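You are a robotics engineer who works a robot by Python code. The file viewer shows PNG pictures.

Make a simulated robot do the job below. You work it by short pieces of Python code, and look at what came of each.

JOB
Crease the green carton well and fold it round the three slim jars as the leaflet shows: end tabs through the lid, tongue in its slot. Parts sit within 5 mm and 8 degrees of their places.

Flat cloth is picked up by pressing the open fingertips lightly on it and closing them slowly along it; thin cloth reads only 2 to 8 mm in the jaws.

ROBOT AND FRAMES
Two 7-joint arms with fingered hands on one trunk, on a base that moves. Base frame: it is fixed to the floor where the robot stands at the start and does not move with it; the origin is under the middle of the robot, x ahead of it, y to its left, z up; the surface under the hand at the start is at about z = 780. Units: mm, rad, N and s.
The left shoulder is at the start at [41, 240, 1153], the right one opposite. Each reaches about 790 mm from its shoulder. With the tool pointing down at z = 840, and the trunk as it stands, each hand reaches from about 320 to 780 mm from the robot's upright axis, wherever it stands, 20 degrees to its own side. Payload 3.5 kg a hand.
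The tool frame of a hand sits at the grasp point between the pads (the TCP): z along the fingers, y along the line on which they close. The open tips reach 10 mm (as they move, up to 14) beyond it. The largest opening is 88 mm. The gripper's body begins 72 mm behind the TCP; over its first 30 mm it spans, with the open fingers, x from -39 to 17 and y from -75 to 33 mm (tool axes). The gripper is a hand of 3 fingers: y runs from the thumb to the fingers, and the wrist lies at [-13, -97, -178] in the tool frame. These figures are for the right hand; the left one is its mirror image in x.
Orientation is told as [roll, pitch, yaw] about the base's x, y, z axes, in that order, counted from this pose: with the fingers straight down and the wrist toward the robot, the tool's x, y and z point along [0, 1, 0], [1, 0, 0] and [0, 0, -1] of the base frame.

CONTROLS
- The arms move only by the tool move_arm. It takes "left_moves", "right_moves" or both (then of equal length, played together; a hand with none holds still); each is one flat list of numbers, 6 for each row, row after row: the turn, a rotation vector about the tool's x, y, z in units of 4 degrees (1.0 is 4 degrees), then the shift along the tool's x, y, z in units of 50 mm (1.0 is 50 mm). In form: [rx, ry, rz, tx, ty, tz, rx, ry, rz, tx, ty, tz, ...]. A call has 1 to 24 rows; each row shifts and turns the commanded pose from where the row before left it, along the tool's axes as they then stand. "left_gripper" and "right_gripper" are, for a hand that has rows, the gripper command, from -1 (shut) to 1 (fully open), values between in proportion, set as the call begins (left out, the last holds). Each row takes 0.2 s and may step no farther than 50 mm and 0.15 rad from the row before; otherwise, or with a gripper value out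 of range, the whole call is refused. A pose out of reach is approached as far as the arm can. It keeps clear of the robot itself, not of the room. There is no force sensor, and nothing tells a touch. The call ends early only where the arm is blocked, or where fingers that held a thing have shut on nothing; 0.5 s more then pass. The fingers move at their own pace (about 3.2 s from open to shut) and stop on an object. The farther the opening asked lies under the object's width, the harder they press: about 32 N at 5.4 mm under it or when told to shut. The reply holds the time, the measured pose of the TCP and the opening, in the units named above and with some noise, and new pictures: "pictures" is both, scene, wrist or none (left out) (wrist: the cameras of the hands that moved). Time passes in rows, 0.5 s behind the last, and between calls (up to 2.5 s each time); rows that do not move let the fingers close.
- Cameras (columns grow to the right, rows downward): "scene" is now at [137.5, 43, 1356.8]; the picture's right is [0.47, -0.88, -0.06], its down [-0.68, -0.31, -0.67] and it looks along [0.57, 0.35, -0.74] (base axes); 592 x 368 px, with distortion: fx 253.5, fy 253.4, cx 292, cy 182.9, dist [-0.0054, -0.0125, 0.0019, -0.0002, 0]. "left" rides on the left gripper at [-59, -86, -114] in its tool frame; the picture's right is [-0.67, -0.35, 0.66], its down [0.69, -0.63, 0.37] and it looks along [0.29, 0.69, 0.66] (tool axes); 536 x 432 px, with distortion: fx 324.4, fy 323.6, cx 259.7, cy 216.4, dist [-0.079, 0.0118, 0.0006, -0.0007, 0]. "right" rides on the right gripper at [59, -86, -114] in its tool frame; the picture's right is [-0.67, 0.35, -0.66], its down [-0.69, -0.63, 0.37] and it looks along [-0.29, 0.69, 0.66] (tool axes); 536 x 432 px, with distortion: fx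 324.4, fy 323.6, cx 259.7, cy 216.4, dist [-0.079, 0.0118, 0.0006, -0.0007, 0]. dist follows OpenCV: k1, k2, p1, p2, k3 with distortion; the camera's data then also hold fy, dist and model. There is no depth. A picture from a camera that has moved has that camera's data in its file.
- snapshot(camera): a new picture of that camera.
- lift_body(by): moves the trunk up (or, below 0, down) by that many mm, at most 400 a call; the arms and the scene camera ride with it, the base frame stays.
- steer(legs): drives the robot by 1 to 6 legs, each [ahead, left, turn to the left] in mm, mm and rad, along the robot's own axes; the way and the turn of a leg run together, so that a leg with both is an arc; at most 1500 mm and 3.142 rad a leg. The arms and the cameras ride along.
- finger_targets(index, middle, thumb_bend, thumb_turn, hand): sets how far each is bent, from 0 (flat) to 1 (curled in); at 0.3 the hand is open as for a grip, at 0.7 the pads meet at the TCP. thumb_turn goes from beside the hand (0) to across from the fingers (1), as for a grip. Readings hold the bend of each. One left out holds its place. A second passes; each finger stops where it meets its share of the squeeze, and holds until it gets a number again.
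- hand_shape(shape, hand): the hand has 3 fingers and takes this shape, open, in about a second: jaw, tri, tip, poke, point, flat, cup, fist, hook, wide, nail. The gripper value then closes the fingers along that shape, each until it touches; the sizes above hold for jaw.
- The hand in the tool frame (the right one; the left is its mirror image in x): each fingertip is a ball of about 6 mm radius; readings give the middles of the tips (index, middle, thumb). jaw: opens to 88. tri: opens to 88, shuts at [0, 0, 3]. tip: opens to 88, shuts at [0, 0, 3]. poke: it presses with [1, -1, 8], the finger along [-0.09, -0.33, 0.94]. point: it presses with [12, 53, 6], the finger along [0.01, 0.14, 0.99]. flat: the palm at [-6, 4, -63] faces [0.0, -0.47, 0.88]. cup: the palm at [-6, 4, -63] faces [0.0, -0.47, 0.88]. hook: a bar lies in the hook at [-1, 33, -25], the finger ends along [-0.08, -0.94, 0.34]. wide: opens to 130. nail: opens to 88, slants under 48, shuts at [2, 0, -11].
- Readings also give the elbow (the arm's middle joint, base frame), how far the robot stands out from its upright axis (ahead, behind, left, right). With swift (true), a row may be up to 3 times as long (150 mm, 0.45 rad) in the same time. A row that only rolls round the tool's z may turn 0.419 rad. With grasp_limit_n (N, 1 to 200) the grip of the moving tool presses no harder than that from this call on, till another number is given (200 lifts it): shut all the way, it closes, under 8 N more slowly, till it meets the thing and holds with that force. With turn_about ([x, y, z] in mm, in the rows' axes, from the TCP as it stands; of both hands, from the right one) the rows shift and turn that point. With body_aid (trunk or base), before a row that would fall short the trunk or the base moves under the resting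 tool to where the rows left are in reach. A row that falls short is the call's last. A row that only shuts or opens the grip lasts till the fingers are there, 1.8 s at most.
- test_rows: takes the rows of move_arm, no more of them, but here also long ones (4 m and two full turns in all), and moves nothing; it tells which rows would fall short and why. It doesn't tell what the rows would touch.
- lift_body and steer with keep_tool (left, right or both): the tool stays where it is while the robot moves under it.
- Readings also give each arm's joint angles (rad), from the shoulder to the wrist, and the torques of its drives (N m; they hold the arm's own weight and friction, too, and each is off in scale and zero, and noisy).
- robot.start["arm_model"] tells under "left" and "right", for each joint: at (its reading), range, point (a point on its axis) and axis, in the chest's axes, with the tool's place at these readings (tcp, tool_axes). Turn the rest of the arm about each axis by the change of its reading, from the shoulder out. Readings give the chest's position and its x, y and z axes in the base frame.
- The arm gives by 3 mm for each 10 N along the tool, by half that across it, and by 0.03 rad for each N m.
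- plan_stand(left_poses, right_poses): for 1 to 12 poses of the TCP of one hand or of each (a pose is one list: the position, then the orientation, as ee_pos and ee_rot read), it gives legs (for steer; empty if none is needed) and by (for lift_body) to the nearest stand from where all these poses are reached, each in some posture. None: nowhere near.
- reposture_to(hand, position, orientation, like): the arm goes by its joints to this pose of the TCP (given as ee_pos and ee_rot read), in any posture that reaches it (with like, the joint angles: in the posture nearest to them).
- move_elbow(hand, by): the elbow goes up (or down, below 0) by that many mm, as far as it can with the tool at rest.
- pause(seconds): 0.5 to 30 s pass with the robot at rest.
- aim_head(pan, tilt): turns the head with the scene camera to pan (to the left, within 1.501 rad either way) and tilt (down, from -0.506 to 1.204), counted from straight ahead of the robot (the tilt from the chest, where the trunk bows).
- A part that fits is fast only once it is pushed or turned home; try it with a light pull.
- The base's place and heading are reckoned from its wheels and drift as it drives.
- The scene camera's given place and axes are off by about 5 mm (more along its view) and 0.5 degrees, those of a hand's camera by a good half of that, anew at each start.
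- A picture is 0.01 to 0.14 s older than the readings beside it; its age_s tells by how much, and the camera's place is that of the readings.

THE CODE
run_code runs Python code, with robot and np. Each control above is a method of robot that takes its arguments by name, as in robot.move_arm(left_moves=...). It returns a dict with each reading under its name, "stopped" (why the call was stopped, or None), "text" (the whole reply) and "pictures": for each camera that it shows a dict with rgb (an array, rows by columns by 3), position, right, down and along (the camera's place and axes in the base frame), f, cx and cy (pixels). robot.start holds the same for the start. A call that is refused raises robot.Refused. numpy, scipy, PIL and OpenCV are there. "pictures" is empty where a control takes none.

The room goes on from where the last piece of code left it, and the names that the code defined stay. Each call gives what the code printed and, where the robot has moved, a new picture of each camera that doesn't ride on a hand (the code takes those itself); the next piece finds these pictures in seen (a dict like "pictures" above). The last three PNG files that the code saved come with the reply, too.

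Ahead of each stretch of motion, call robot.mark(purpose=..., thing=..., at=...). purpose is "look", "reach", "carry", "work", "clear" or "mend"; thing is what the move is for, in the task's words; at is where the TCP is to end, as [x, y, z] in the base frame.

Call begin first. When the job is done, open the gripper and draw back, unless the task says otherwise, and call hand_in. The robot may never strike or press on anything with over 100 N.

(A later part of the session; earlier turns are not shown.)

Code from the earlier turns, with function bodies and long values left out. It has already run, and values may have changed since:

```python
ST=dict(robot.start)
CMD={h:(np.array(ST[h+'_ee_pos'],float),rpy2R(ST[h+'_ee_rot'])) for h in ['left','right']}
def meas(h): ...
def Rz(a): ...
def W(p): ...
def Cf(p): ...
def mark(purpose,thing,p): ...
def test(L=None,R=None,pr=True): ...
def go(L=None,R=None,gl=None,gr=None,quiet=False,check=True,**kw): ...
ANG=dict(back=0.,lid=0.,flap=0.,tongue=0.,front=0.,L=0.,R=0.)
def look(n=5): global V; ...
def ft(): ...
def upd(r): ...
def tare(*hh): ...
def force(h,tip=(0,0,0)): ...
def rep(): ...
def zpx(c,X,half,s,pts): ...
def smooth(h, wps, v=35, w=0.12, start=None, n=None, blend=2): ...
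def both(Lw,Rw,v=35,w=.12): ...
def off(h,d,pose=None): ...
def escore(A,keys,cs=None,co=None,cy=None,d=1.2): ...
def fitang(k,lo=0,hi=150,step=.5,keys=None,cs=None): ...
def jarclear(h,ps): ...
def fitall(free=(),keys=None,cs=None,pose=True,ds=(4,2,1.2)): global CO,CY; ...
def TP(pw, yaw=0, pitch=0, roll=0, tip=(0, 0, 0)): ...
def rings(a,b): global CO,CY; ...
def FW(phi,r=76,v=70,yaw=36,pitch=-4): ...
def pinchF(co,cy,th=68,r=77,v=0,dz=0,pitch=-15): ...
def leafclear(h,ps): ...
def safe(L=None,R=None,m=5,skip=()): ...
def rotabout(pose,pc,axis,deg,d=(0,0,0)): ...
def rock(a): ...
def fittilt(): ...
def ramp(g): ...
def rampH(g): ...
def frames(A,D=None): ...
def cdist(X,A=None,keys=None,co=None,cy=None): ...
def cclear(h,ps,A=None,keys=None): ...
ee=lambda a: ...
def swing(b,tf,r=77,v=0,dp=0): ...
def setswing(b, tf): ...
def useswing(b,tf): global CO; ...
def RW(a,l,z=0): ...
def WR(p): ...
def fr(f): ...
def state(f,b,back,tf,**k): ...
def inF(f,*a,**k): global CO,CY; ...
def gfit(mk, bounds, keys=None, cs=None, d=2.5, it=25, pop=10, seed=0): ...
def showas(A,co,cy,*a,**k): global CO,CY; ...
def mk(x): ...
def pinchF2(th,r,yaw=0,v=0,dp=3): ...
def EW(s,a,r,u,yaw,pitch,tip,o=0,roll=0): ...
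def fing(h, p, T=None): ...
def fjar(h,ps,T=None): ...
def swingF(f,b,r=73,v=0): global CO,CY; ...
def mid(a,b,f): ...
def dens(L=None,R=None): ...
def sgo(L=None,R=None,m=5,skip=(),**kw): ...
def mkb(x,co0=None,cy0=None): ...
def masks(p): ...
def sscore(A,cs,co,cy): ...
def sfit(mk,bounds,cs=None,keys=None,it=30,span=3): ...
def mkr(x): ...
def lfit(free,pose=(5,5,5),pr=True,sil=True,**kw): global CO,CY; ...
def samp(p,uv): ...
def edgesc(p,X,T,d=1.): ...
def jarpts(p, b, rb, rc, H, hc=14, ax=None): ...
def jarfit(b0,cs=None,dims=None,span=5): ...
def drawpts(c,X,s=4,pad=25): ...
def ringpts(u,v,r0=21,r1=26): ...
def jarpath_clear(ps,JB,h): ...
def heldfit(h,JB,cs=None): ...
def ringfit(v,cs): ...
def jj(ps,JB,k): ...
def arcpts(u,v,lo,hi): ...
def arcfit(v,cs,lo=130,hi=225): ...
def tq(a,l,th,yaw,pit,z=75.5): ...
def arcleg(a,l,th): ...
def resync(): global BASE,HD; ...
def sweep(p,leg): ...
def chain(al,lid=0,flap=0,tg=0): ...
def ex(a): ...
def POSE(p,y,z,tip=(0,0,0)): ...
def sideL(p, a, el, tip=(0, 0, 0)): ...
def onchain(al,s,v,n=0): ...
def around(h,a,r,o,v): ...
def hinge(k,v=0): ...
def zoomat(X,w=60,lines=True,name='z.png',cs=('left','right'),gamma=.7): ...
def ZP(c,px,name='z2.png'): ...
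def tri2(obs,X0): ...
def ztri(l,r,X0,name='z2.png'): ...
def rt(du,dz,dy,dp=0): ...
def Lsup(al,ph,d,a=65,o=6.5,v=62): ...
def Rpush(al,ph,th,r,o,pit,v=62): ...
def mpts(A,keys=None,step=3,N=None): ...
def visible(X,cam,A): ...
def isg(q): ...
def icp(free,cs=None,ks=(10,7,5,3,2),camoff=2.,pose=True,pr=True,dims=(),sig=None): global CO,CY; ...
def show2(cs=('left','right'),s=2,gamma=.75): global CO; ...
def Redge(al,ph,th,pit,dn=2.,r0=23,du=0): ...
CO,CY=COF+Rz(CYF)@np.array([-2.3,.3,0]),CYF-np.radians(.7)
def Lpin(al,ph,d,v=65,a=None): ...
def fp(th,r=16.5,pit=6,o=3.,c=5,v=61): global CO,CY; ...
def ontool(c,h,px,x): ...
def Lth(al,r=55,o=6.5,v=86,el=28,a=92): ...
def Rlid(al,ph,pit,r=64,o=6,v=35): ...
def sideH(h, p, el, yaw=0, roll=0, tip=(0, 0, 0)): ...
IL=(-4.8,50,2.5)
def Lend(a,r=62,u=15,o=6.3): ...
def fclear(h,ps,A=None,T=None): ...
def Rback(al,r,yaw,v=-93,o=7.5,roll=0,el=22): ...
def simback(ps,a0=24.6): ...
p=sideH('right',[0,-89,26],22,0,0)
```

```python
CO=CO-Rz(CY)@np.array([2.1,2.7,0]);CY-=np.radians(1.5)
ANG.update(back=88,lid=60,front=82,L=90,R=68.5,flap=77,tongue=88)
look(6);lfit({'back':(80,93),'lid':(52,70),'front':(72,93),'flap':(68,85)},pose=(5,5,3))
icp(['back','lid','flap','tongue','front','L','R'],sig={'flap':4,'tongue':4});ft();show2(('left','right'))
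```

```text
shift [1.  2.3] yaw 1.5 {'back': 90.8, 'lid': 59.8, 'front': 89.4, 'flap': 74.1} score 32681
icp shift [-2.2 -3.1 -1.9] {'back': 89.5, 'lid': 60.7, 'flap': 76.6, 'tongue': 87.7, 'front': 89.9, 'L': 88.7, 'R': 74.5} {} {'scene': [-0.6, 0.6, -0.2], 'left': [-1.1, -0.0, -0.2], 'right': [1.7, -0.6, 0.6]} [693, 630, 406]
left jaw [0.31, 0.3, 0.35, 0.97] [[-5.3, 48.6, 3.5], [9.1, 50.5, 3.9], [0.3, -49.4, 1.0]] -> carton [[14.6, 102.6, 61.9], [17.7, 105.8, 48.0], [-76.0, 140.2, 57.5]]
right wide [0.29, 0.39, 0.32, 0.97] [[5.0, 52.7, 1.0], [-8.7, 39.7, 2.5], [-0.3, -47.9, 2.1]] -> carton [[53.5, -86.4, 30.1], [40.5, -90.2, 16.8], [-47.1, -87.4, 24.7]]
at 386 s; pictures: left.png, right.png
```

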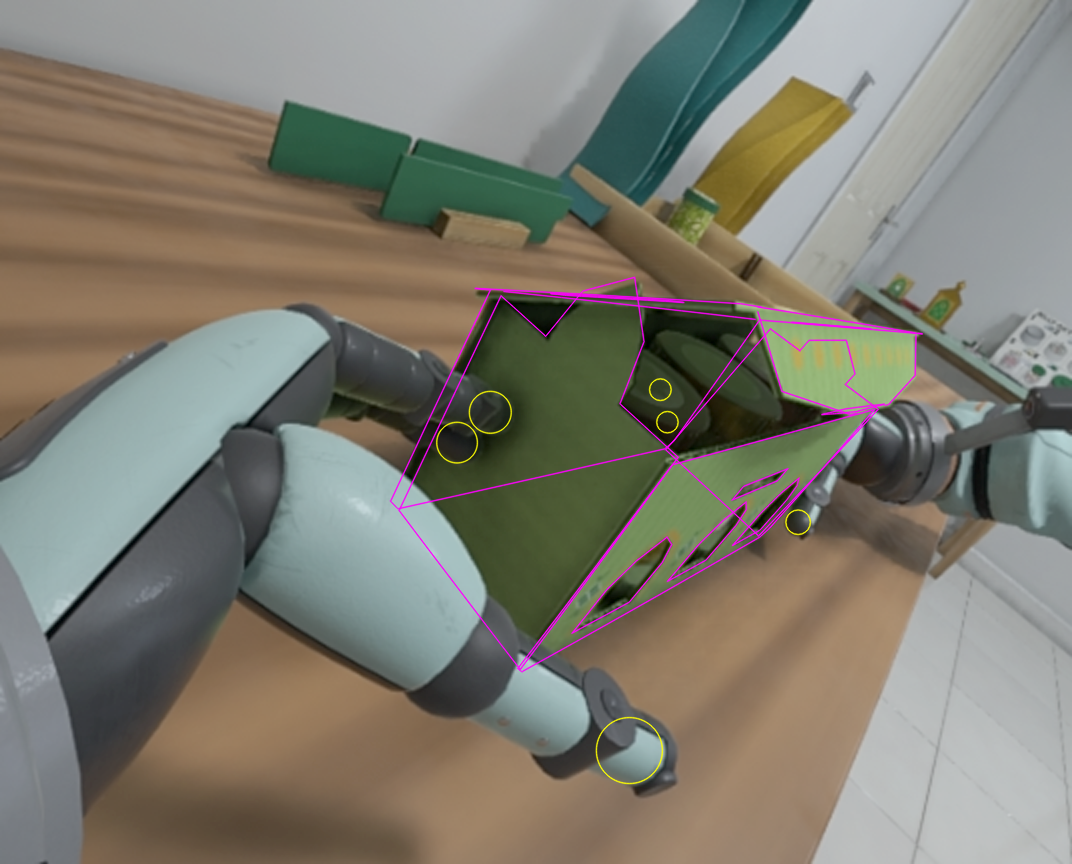

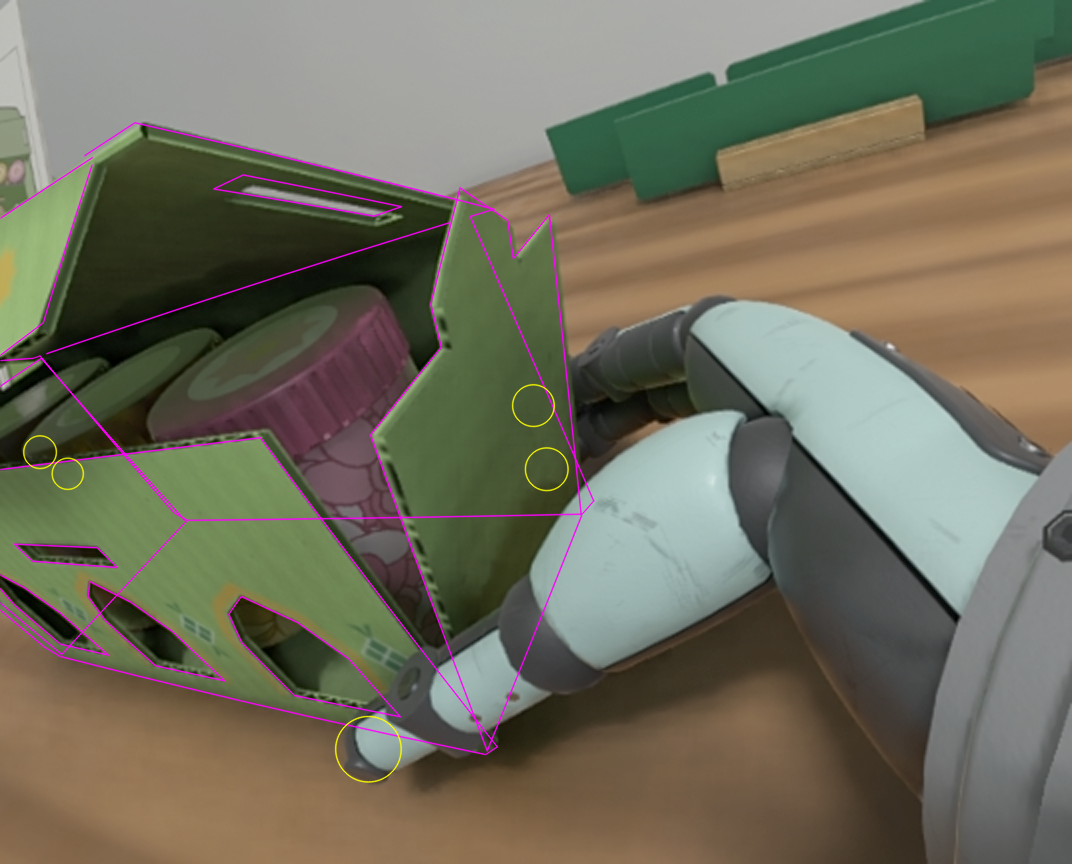

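```python
gL=sideH('left',[0,94,42],20,-2)
wps=[sideH('left',[20,113,60],18,-16,tip=IL),sideH('left',[46,113,54],20,-5,tip=IL),sideH('left',[-.5,108,45],20,-2),gL]
ps=smooth('left',wps,v=9,w=.06);fine=smooth('left',wps,v=2,w=.02)
for i in list(range(0,len(fine),4))+[len(fine)-1]:
    p=fine[i];print(i,Cf(p[0]+np.array(ST['left_fingertips'])@p[1].T).round().tolist(),fclear('left',[p]))
print(len(ps),safe(ps,None,0));test(ps)
zoomat(W([-30,98,88]),60,False,'z.png',cs=('left',),gamma=.6)
```

```text
0 [[15.0, 103.0, 63.0], [18.0, 106.0, 49.0], [-76.0, 140.0, 58.0]] {'back': (11, 0, 5), 'L': (-2, 0, 0)}
4 [[19.0, 112.0, 60.0], [22.0, 116.0, 46.0], [-74.0, 143.0, 55.0]] {'back': (13, 0, 5), 'L': (8, 0, 0)}
8 [[27.0, 112.0, 58.0], [30.0, 116.0, 44.0], [-68.0, 137.0, 54.0]] {'back': (7, 0, 0), 'L': (8, 0, 0)}
12 [[35.0, 112.0, 56.0], [38.0, 116.0, 43.0], [-61.0, 132.0, 52.0]] {'back': (4, 0, 0), 'L': (8, 0, 0)}
16 [[43.0, 112.0, 55.0], [45.0, 116.0, 41.0], [-54.0, 126.0, 50.0]] {'back': (6, 0, 0), 'L': (10, 0, 0)}
20 [[46.0, 107.0, 52.0], [48.0, 112.0, 38.0], [-52.0, 118.0, 47.0]] {'back': (4, 0, 0), 'front': (16, 0, 10), 'L': (8, 0, 0)}
24 [[48.0, 102.0, 49.0], [50.0, 106.0, 35.0], [-50.0, 109.0, 45.0]] {'back': (5, 0, 0), 'front': (9, 0, 10), 'L': (7, 0, 0)}
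28 [[48.0, 94.0, 47.0], [50.0, 98.0, 34.0], [-50.0, 102.0, 43.0]] {'back': (1, 0, 1), 'front': (7, 0, 10), 'L': (5, 0, 1)}
32 [[48.0, 87.0, 46.0], [50.0, 92.0, 32.0], [-49.0, 95.0, 41.0]] {'back': (0, 0, 1), 'front': (2, 0, 11), 'L': (1, 0, 1)}
32 [[48.0, 87.0, 46.0], [50.0, 92.0, 32.0], [-49.0, 95.0, 41.0]] {'back': (0, 0, 1), 'front': (2, 0, 11), 'L': (1, 0, 1)}
9 {'lred': 31, 'ltable': 36}
every row is in reach
left fingertips at the last pose, as now bent (base frame): [[404.0, 415.0, 825.0], [406.0, 420.0, 812.0], [307.0, 402.0, 821.0]]
at 388 s; pictures: scene, z.png
```

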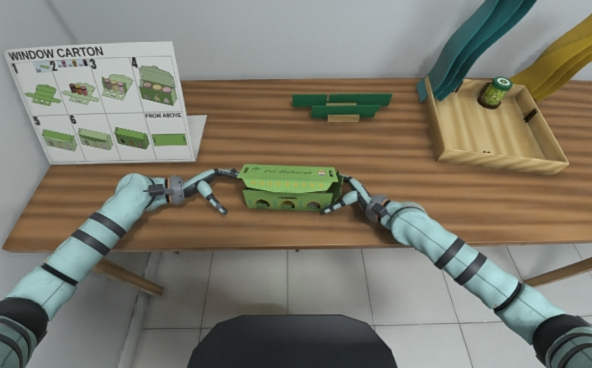

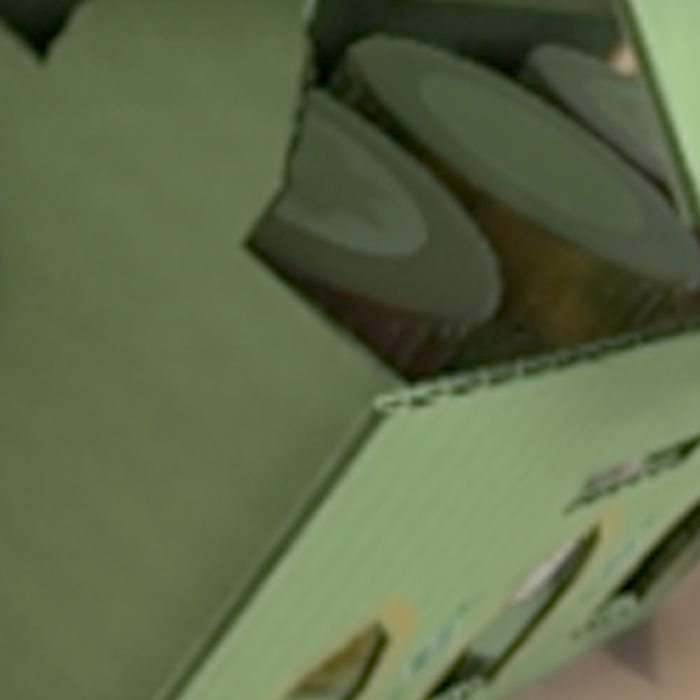

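```python
gL=sideH('left',[-.5,93,42],20,1)
wps=[sideH('left',[20,114,60],18,-16,tip=IL),sideH('left',[46,114,54],20,-4,tip=IL),sideH('left',[-1,108,45],20,1),gL]
ps=smooth('left',wps,v=9,w=.06)
mark('reach','front and back walls of the green carton',gL[0])
sgo(ps,None)
look(4);icp(['back','lid','flap','tongue','front','L','R'],sig={'flap':4,'tongue':4});ft();show2(('left',))
```

```text
near {'lred': 31, 'ltable': 36}
icp shift [ 0.5 -0.6 -0.1] {'back': 89.5, 'lid': 60.6, 'flap': 77.7, 'tongue': 88.1, 'front': 89.9, 'L': 89.7, 'R': 74.4} {} {'scene': [-1.0, 1.1, -0.4], 'left': [-0.1, -1.0, 0.7], 'right': [1.2, -0.1, 0.7]} [680, 476, 412]
left jaw [0.31, 0.3, 0.35, 0.97] [[-5.3, 48.6, 3.5], [9.1, 50.5, 3.9], [0.3, -49.4, 1.0]] -> carton [[48.6, 90.6, 47.0], [50.4, 95.2, 33.3], [-49.4, 93.1, 43.0]]
right wide [0.29, 0.39, 0.32, 0.97] [[5.0, 52.7, 1.0], [-8.7, 39.7, 2.5], [-0.3, -47.9, 2.1]] -> carton [[53.2, -85.7, 30.1], [40.2, -89.4, 16.8], [-47.4, -86.8, 24.7]]
at 390 s; pictures: scene, left.png
```

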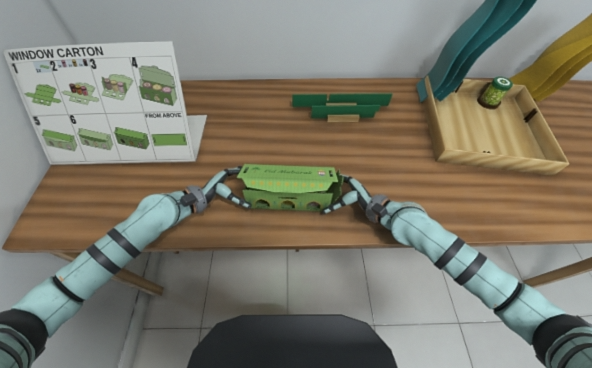

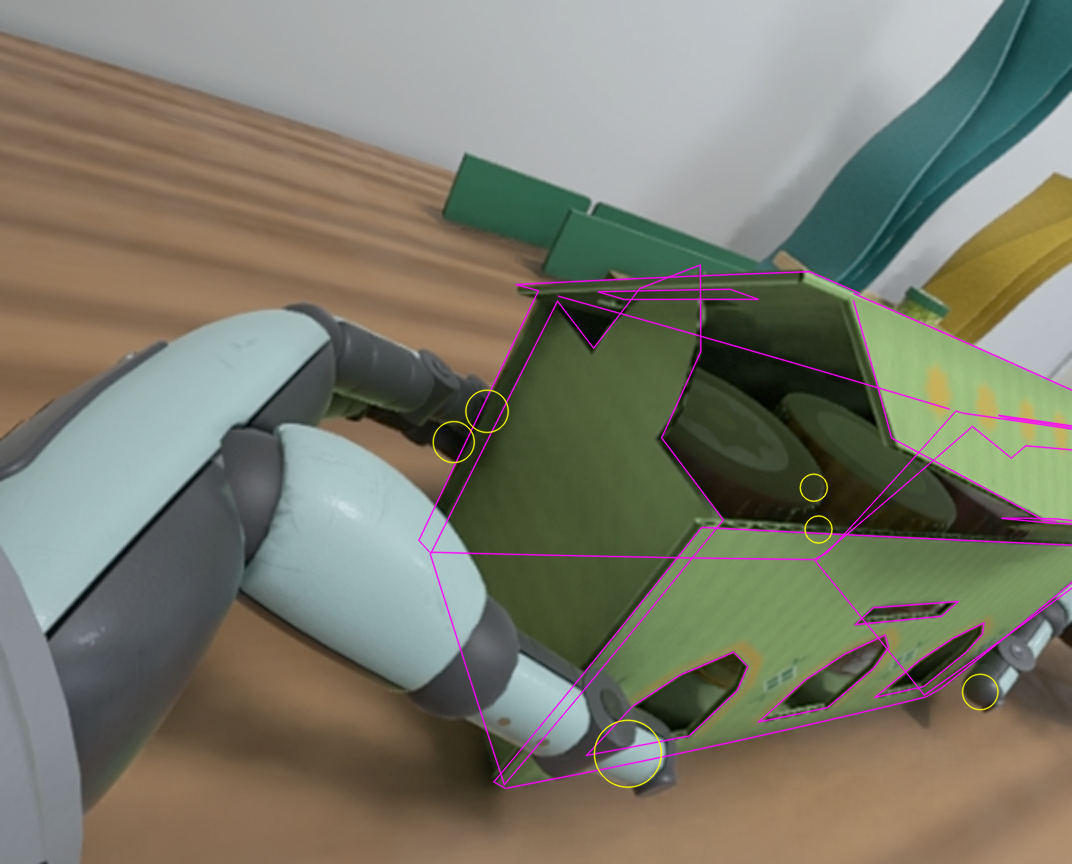

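```python
mark('work','front and back walls of the green carton',gL[0])
go([gL]*4,None,gl=-1,grasp_limit_n=8,quiet=True);ft();print(ST['left_opening'])
IR=(5,55,0.)
def Rend(a,r=64,u=6,o=7.0,yaw=18,el=18,roll=4,tip=None):
    a=np.radians(a);return sideH('right',[u,-(96.2+r*np.cos(a)+o*np.sin(a)),1+r*np.sin(a)-o*np.cos(a)],el,yaw,roll,tip=IR if tip is None else tip)
To=[[5,55,0],[-9,55,0],[0,-56,-1]]
wps=[sideH('right',[0,-122,38],21,2,1),sideH('right',[40,-132,52],19,8,3,tip=IR),Rend(66),Rend(86)]
fine=smooth('right',wps,v=3,w=.02)
for i in list(range(0,len(fine),4))+[len(fine)-1]:
    p=fine[i];print(i,Cf(p[0]+np.array(To)@p[1].T).round().tolist(),fclear('right',[p],{**ANG,'R':69},T=To))
test(None,smooth('right',wps,v=14,w=.07))
```

```text
left jaw [0.36, 0.39, 0.37, 0.98] [[-4.8, 42.9, 4.4], [9.5, 39.7, 3.2], [-0.5, -41.8, 2.6]] -> carton [[42.4, 89.3, 44.6], [39.1, 95.2, 31.5], [-42.3, 90.9, 41.5]]
right wide [0.29, 0.4, 0.32, 0.98] [[5.0, 52.7, 1.0], [-8.7, 39.0, 3.2], [-0.4, -48.4, 2.1]] -> carton [[53.1, -85.6, 30.2], [39.4, -88.7, 16.6], [-48.0, -86.9, 24.7]]
74.1
0 [[56.0, -88.0, 31.0], [56.0, -93.0, 18.0], [-55.0, -91.0, 27.0]] {'base': (20, 0, 5), 'back': (4, 0, 2), 'front': (5, 0, 11), 'R': (0, 0, 12)}
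4 [[56.0, -98.0, 35.0], [56.0, -104.0, 22.0], [-55.0, -103.0, 31.0]] {'back': (8, 0, 1), 'front': (11, 0, 11), 'R': (4, 0, 2)}
8 [[55.0, -109.0, 40.0], [56.0, -114.0, 27.0], [-56.0, -115.0, 34.0]] {'back': (14, 0, 0), 'front': (17, 0, 10), 'R': (8, 0, 1)}
12 [[54.0, -119.0, 44.0], [54.0, -124.0, 31.0], [-57.0, -127.0, 38.0]] {'back': (18, 0, 0), 'R': (12, 0, 1)}
16 [[47.0, -125.0, 48.0], [48.0, -130.0, 35.0], [-63.0, -139.0, 40.0]] {'back': (19, 0, 0), 'R': (9, 0, 0)}
20 [[40.0, -132.0, 52.0], [41.0, -136.0, 39.0], [-69.0, -152.0, 42.0]] {'R': (9, 0, 0)}
24 [[28.0, -131.0, 54.0], [30.0, -135.0, 40.0], [-79.0, -158.0, 43.0]] {'R': (6, 0, 0)}
28 [[15.0, -129.0, 55.0], [17.0, -133.0, 42.0], [-90.0, -163.0, 44.0]] {'R': (5, 0, 0)}
32 [[6.0, -126.0, 58.0], [8.0, -129.0, 44.0], [-97.0, -164.0, 46.0]] {'R': (0, 0, 0)}
36 [[6.0, -115.0, 62.0], [8.0, -118.0, 49.0], [-97.0, -153.0, 50.0]] {'R': (-3, 0, 5)}
39 [[6.0, -108.0, 64.0], [8.0, -111.0, 51.0], [-97.0, -146.0, 53.0]] {'R': (-7, 0, 1)}
every row is in reach
right fingertips at the last pose, as now bent (base frame): [[401.0, 213.0, 843.0], [392.0, 205.0, 828.0], [315.0, 161.0, 831.0]]
at 392 s; pictures: scene
```

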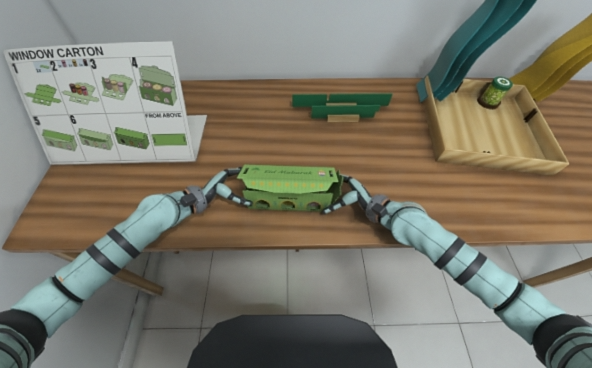

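```python
wps=[sideH('right',[0,-122,38],21,2,1),sideH('right',[40,-132,52],19,8,3,tip=IR),Rend(67)]
ps=[CMD['right']]*3+smooth('right',wps,v=14,w=.07)
mark('reach','right end wall of the green carton',ps[-1][0])
sgo(None,ps,gr=0.52)
ANG['R']=70
look(4);lfit({'R':(62,82)},pose=(2,2,1));icp(['back','lid','flap','tongue','front','L','R'],sig={'flap':4,'tongue':4});ft();show2(('left','right'))
```

```text
near {'rpink': 27, 'rtable': 25}
shift [-1.6 -0.7] yaw 0.6 {'R': 69.1} score 39337
icp shift [ 0.   0.8 -0.3] {'back': 89.7, 'lid': 60.5, 'flap': 78.2, 'tongue': 88.3, 'front': 90.0, 'L': 89.5, 'R': 69.2} {} {'scene': [-0.5, 0.8, -0.2], 'left': [-0.6, -0.3, -0.1], 'right': [1.1, -0.5, 0.1]} [690, 507, 689]
left jaw [0.36, 0.39, 0.37, 0.99] [[-4.8, 42.9, 4.4], [9.5, 39.7, 3.2], [-0.5, -41.8, 2.6]] -> carton [[44.6, 88.8, 44.6], [41.3, 94.8, 31.5], [-40.1, 90.9, 41.5]]
right wide [0.27, 0.26, 0.14, 0.98] [[5.3, 54.6, -1.5], [-8.5, 56.4, 0.2], [0.4, -54.7, -1.3]] -> carton [[6.9, -131.0, 56.7], [10.3, -132.6, 43.2], [-95.5, -167.7, 44.9]]
at 396 s; pictures: scene, left.png, right.png
```

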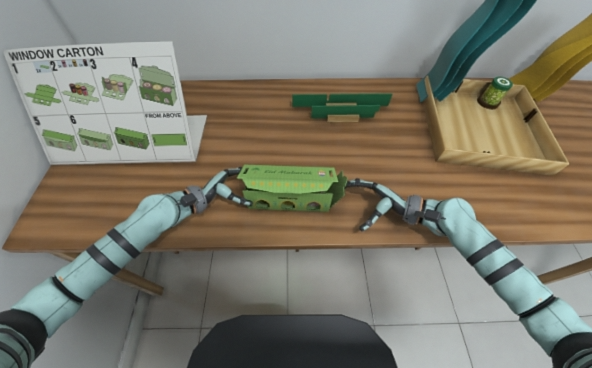

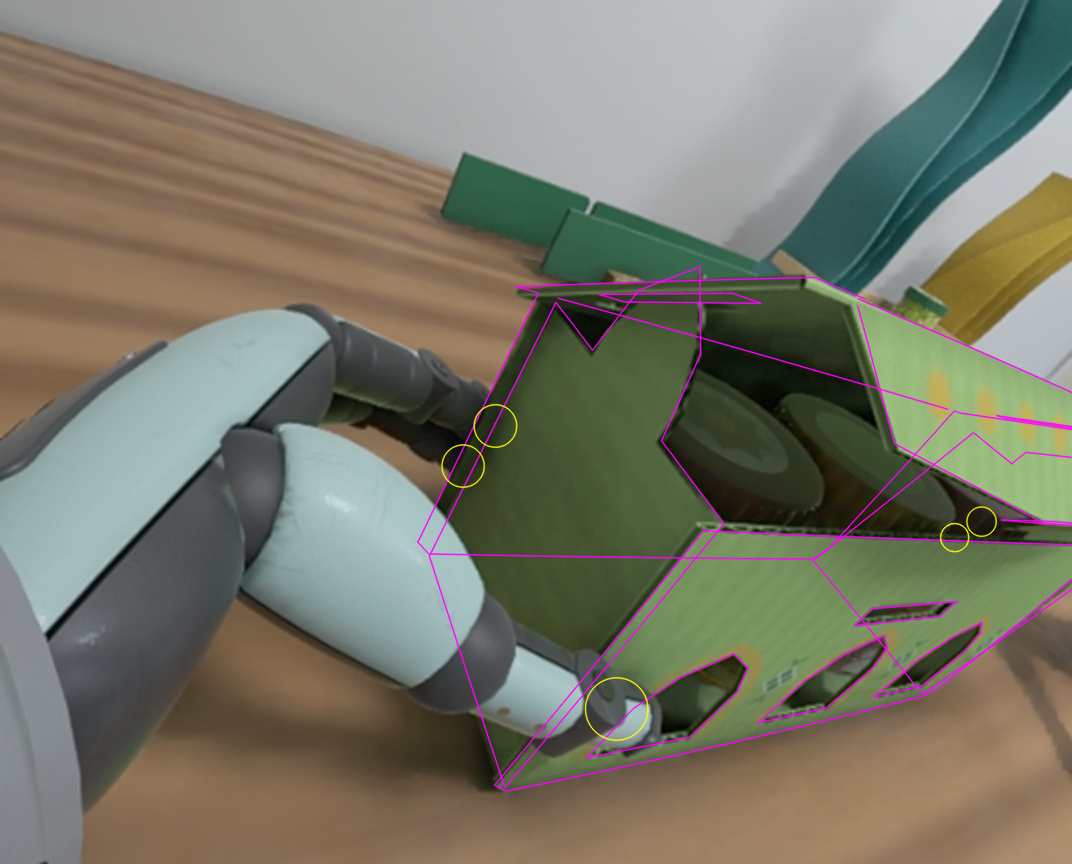

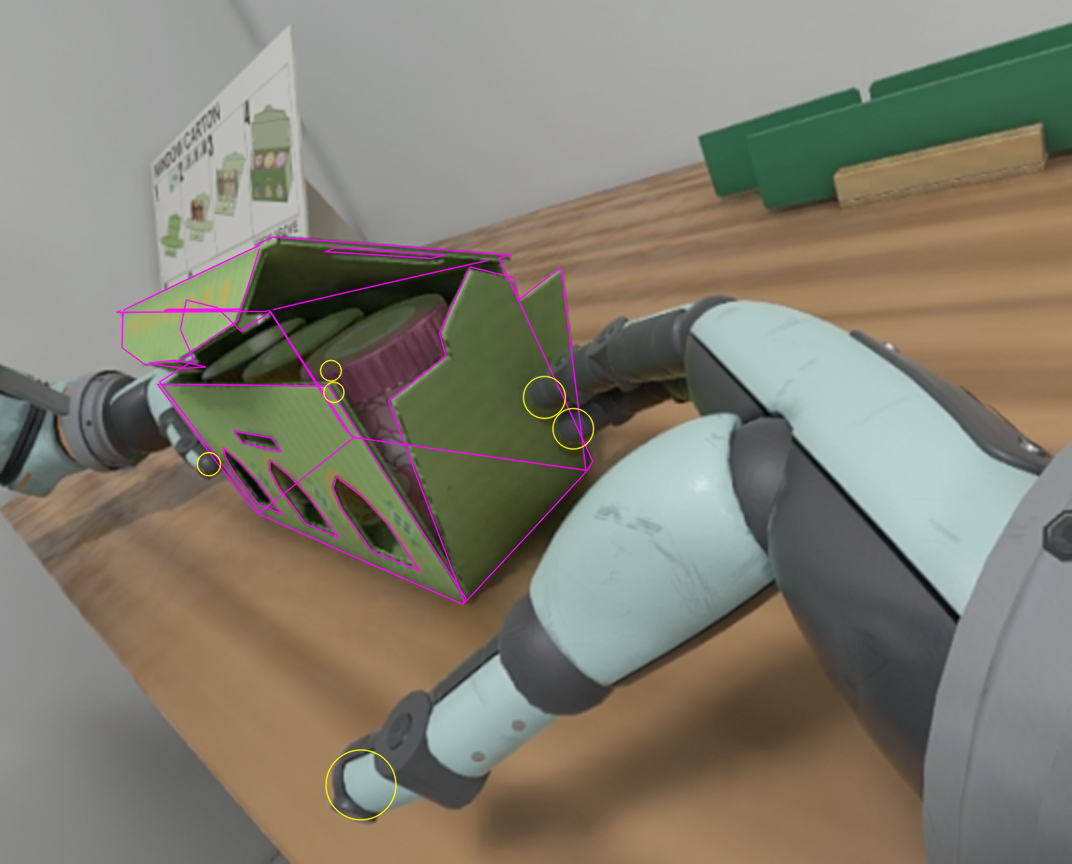

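```python
IR=(5.3,54.6,-1.5)
ps=smooth('right',[Rend(75),Rend(82)],v=6,w=.07)
mark('work','right end wall of the green carton',Rend(90)[0]);tare()
sgo(None,ps)
ANG['R']=82
look(5);lfit({'R':(72,88)},pose=(2,2,1));icp(['back','lid','flap','tongue','front','L','R'],sig={'flap':4,'tongue':4});rep()
zoomat(W([0,-105,100]),90,False,'z.png',cs=('scene','right'),gamma=.6)
zoomat(W([0,-105,100]),90,True,'z2.png',cs=('scene','right'),gamma=.6)
print(Cf(V['right']['position']))
```

```text
near {'rtable': 33}
shift [ 1.4 -2.4] yaw 0.1 {'R': 81.3} score 35971
icp shift [-1.   2.4 -0.1] {'back': 89.6, 'lid': 60.6, 'flap': 78.3, 'tongue': 88.9, 'front': 90.1, 'L': 89.5, 'R': 80.9} {} {'scene': [-0.8, 0.9, -0.4], 'left': [-1.2, -0.4, -0.2], 'right': [2.0, -0.5, -0.2]} [681, 485, 638]
left jaw [0.36, 0.39, 0.37, 0.99] [[-4.8, 42.9, 4.4], [9.5, 39.7, 3.2], [-0.5, -41.8, 2.6]] -> carton [[44.1, 89.0, 44.6], [40.8, 94.9, 31.5], [-40.6, 91.0, 41.5]]
right wide [0.27, 0.26, 0.14, 0.98] [[5.3, 54.6, -1.5], [-8.5, 56.4, 0.2], [0.4, -54.7, -1.3]] -> carton [[5.2, -113.0, 60.4], [8.6, -114.5, 46.9], [-96.9, -150.5, 48.7]]
F on L [-0.7  0.3  0.5] on R [ 0.4  0.5 -0.4]
[ -96.844 -249.361  136.44 ]
at 397 s; pictures: scene, z.png, z2.png
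```

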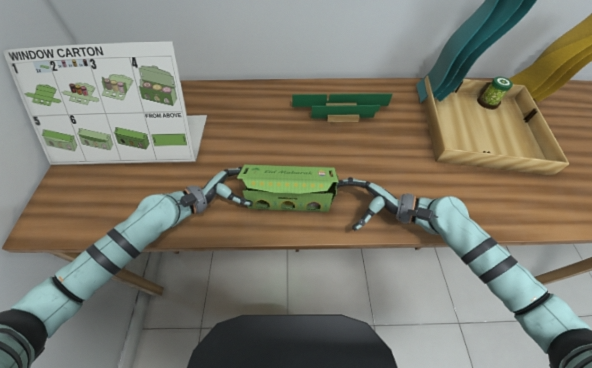

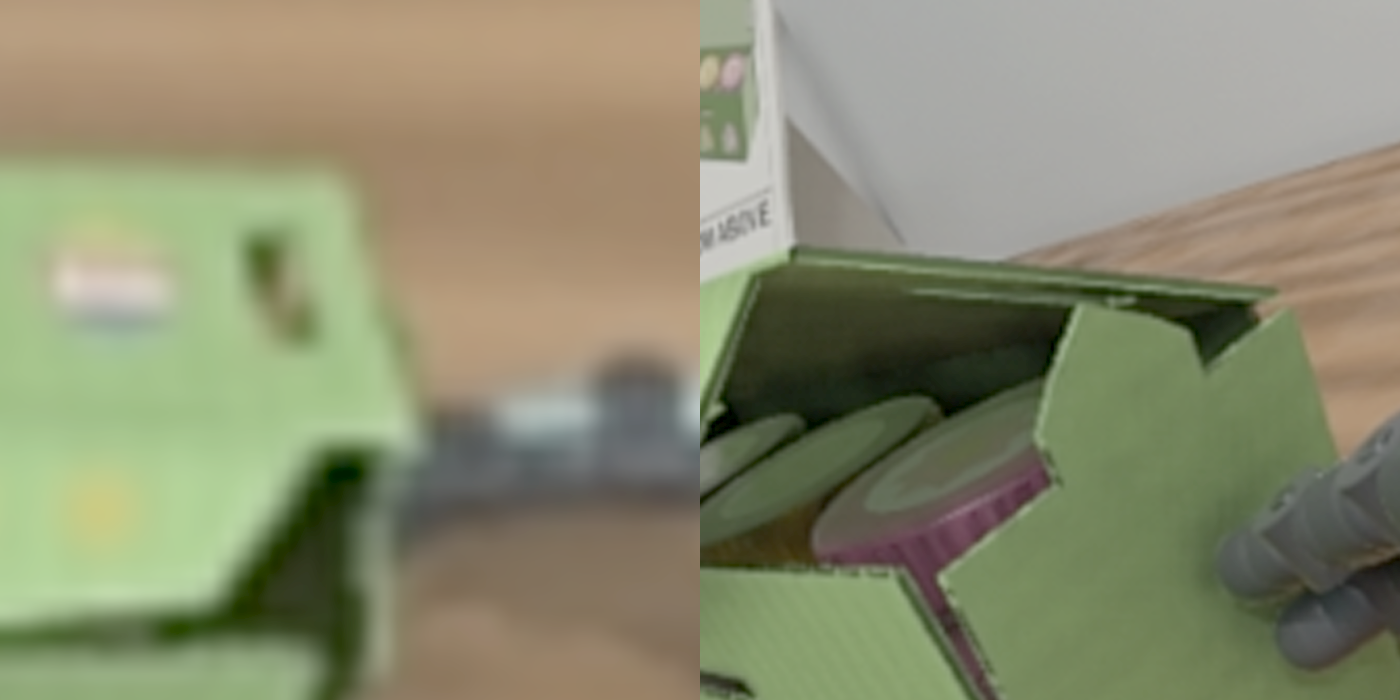

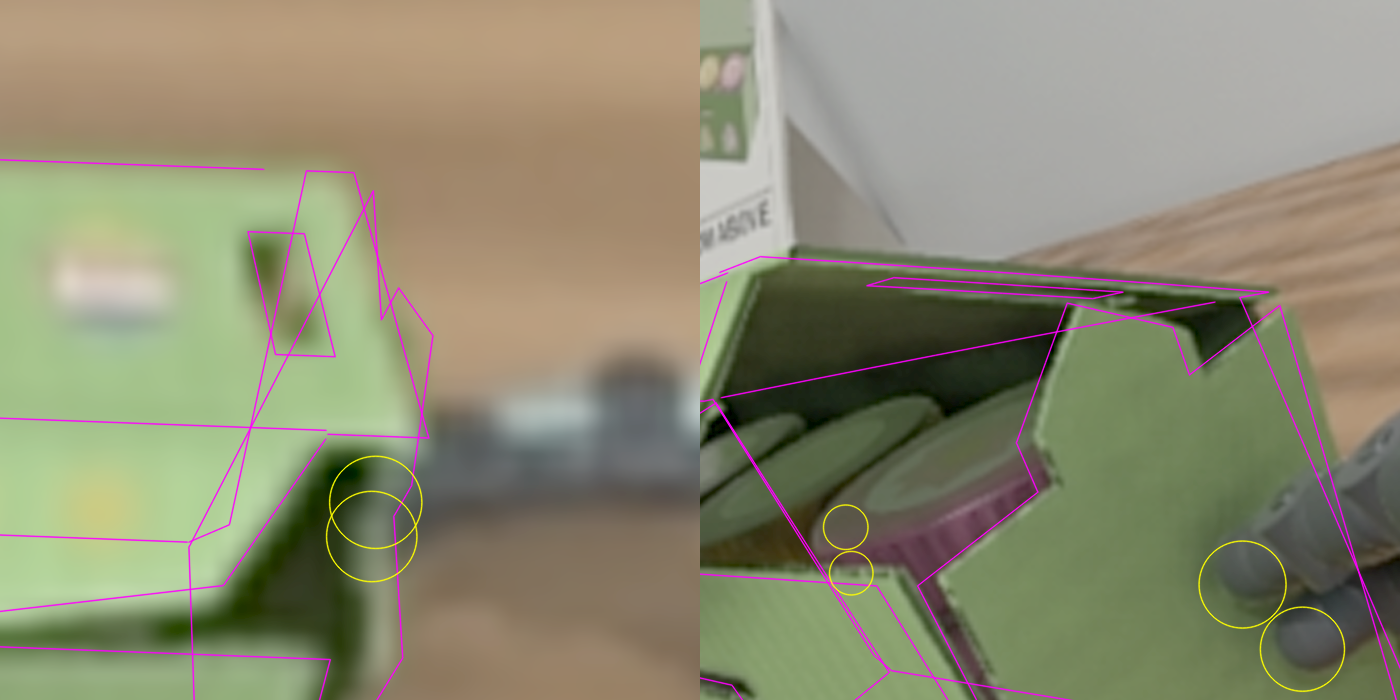

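```python
ps=smooth('right',[Rend(89.7)],v=3,w=.07)
sgo(None,ps)
ANG['R']=88.5
look(6);icp(['back','lid','flap','tongue','front','L','R'],sig={'flap':4,'tongue':4});rep()
zoomat(W([0,-100,95]),90,False,'z.png',cs=('scene','right'),gamma=.6)
show2(('right',),s=2.5)
```

```text
near {'rpink': 34, 'rtable': 38}
icp shift [-0.   0.9  0.3] {'back': 89.6, 'lid': 60.5, 'flap': 78.4, 'tongue': 88.9, 'front': 90.1, 'L': 89.5, 'R': 86.4} {} {'scene': [-0.6, 0.6, -0.2], 'left': [-0.7, -0.5, -0.1], 'right': [1.3, -0.1, 0.3]} [673, 484, 638]
left jaw [0.36, 0.39, 0.37, 0.99] [[-4.8, 42.9, 4.4], [9.5, 39.7, 3.2], [-0.5, -41.8, 2.6]] -> carton [[44.7, 88.3, 44.7], [41.4, 94.3, 31.6], [-40.1, 90.6, 41.6]]
right wide [0.27, 0.26, 0.14, 0.98] [[5.3, 54.6, -1.5], [-8.5, 56.4, 0.2], [0.4, -54.7, -1.3]] -> carton [[5.8, -106.1, 62.5], [9.2, -107.7, 49.0], [-96.6, -142.8, 50.8]]
F on L [-0.6  2.4  0.4] on R [ 0.4 -1.5  0.3]
at 399 s; pictures: scene, z.png, right.png
```

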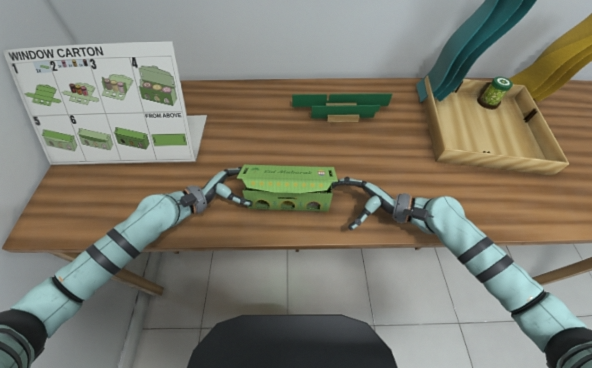

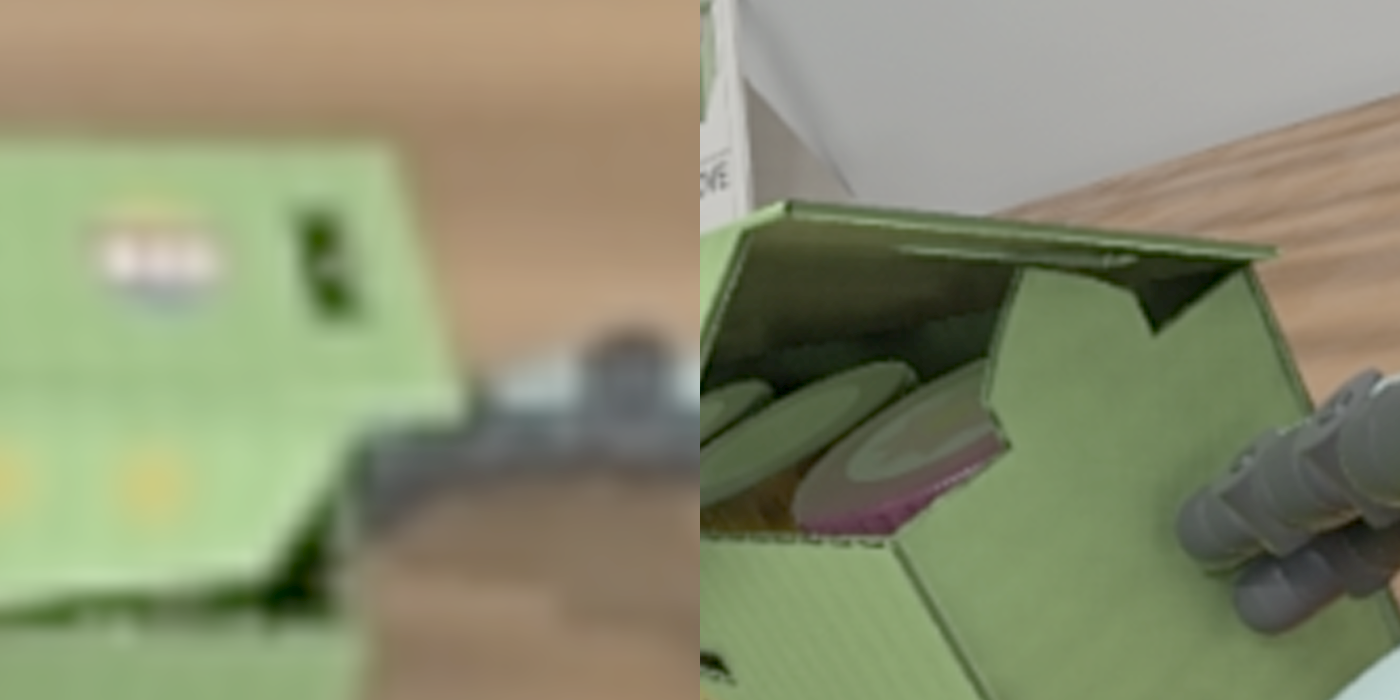

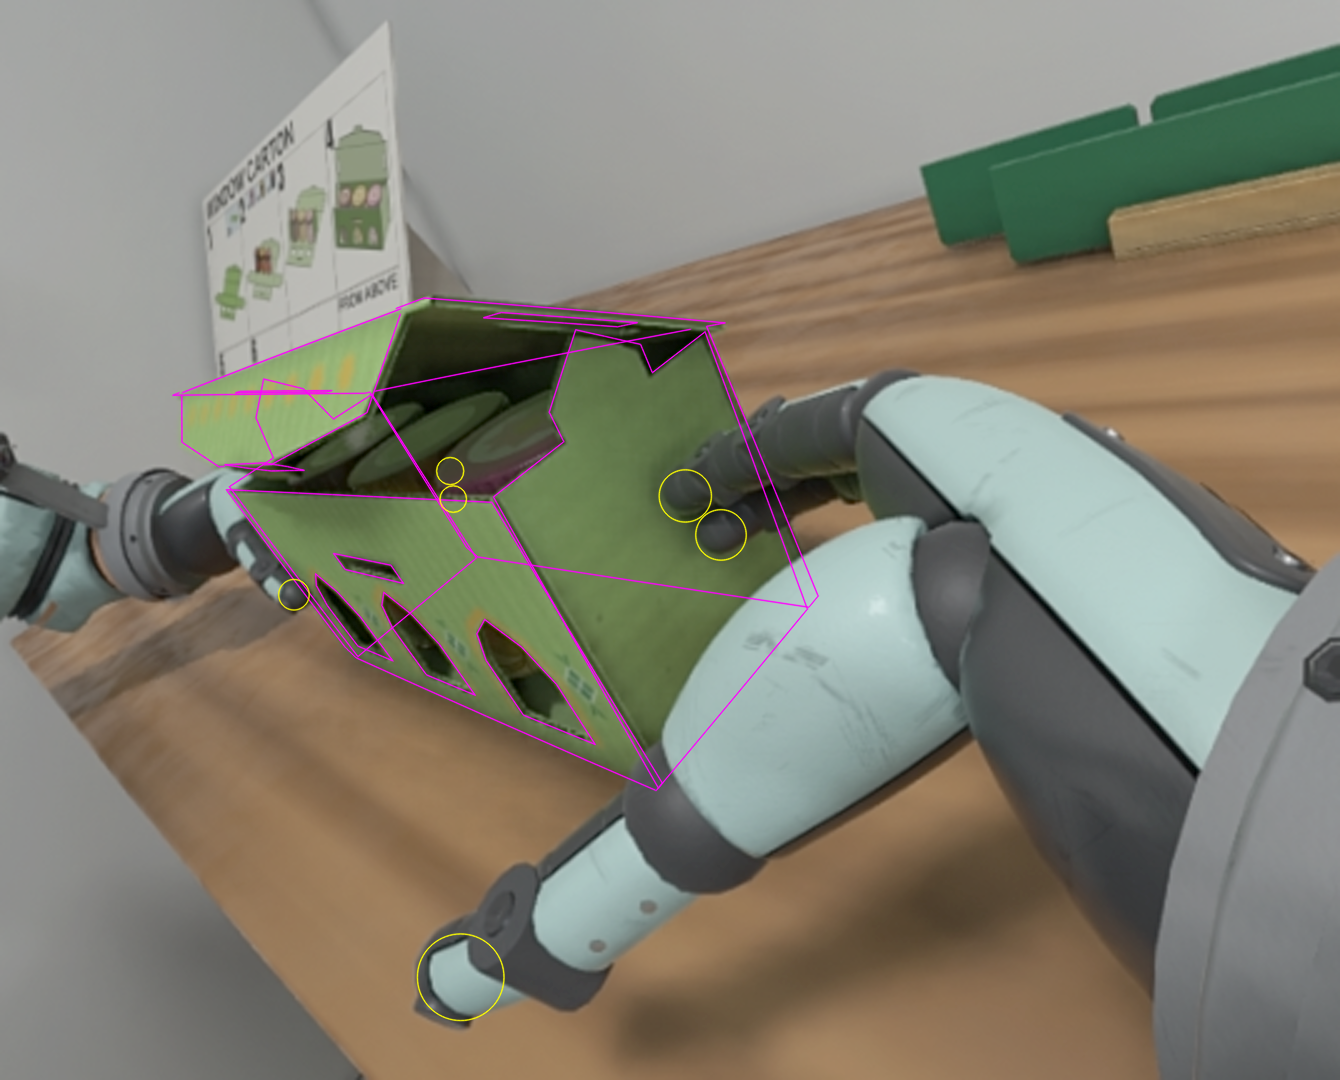

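```python
def shiftC(h,d,p=None):
    p=p or CMD[h];return (p[0]+Rz(CY)@np.array(d,float),p[1])
sgo(None,smooth('right',[shiftC('right',[0,4,0])],n=3))
ANG['R']=89.5
look(6);icp(['back','lid','flap','tongue','front','L','R'],sig={'flap':4,'tongue':4});rep()
zoomat(W([0,-100,95]),90,False,'z.png',cs=('scene','right'),gamma=.6)
zoomat(W([0,100,95]),90,False,'z2.png',cs=('scene','left'),gamma=.6)
show2(('right',),s=2.5)
```

```text
near {'rpink': 30}
icp shift [ 0.3  0.1 -0.1] {'back': 89.7, 'lid': 60.5, 'flap': 78.3, 'tongue': 88.9, 'front': 90.0, 'L': 89.6, 'R': 87.0} {} {'scene': [-0.7, 0.5, -0.2], 'left': [-1.0, -0.5, 0.0], 'right': [1.7, -0.0, 1.4]} [668, 485, 621]
left jaw [0.36, 0.39, 0.37, 0.99] [[-4.8, 42.9, 4.4], [9.5, 39.7, 3.2], [1.4, -42.5, 3.3]] -> carton [[44.3, 88.1, 44.7], [41.0, 94.0, 31.6], [-41.2, 90.4, 39.5]]
right wide [0.28, 0.26, 0.14, 0.98] [[5.5, 55.4, -1.7], [-8.5, 56.4, 0.2], [0.4, -54.7, -1.3]] -> carton [[5.9, -103.6, 64.1], [8.5, -105.3, 50.3], [-97.3, -140.5, 52.3]]
F on L [-1.   2.3  1. ] on R [ 1.3 -1.1 -0.8]
at 400 s; pictures: scene, z.png, z2.png, right.png
```

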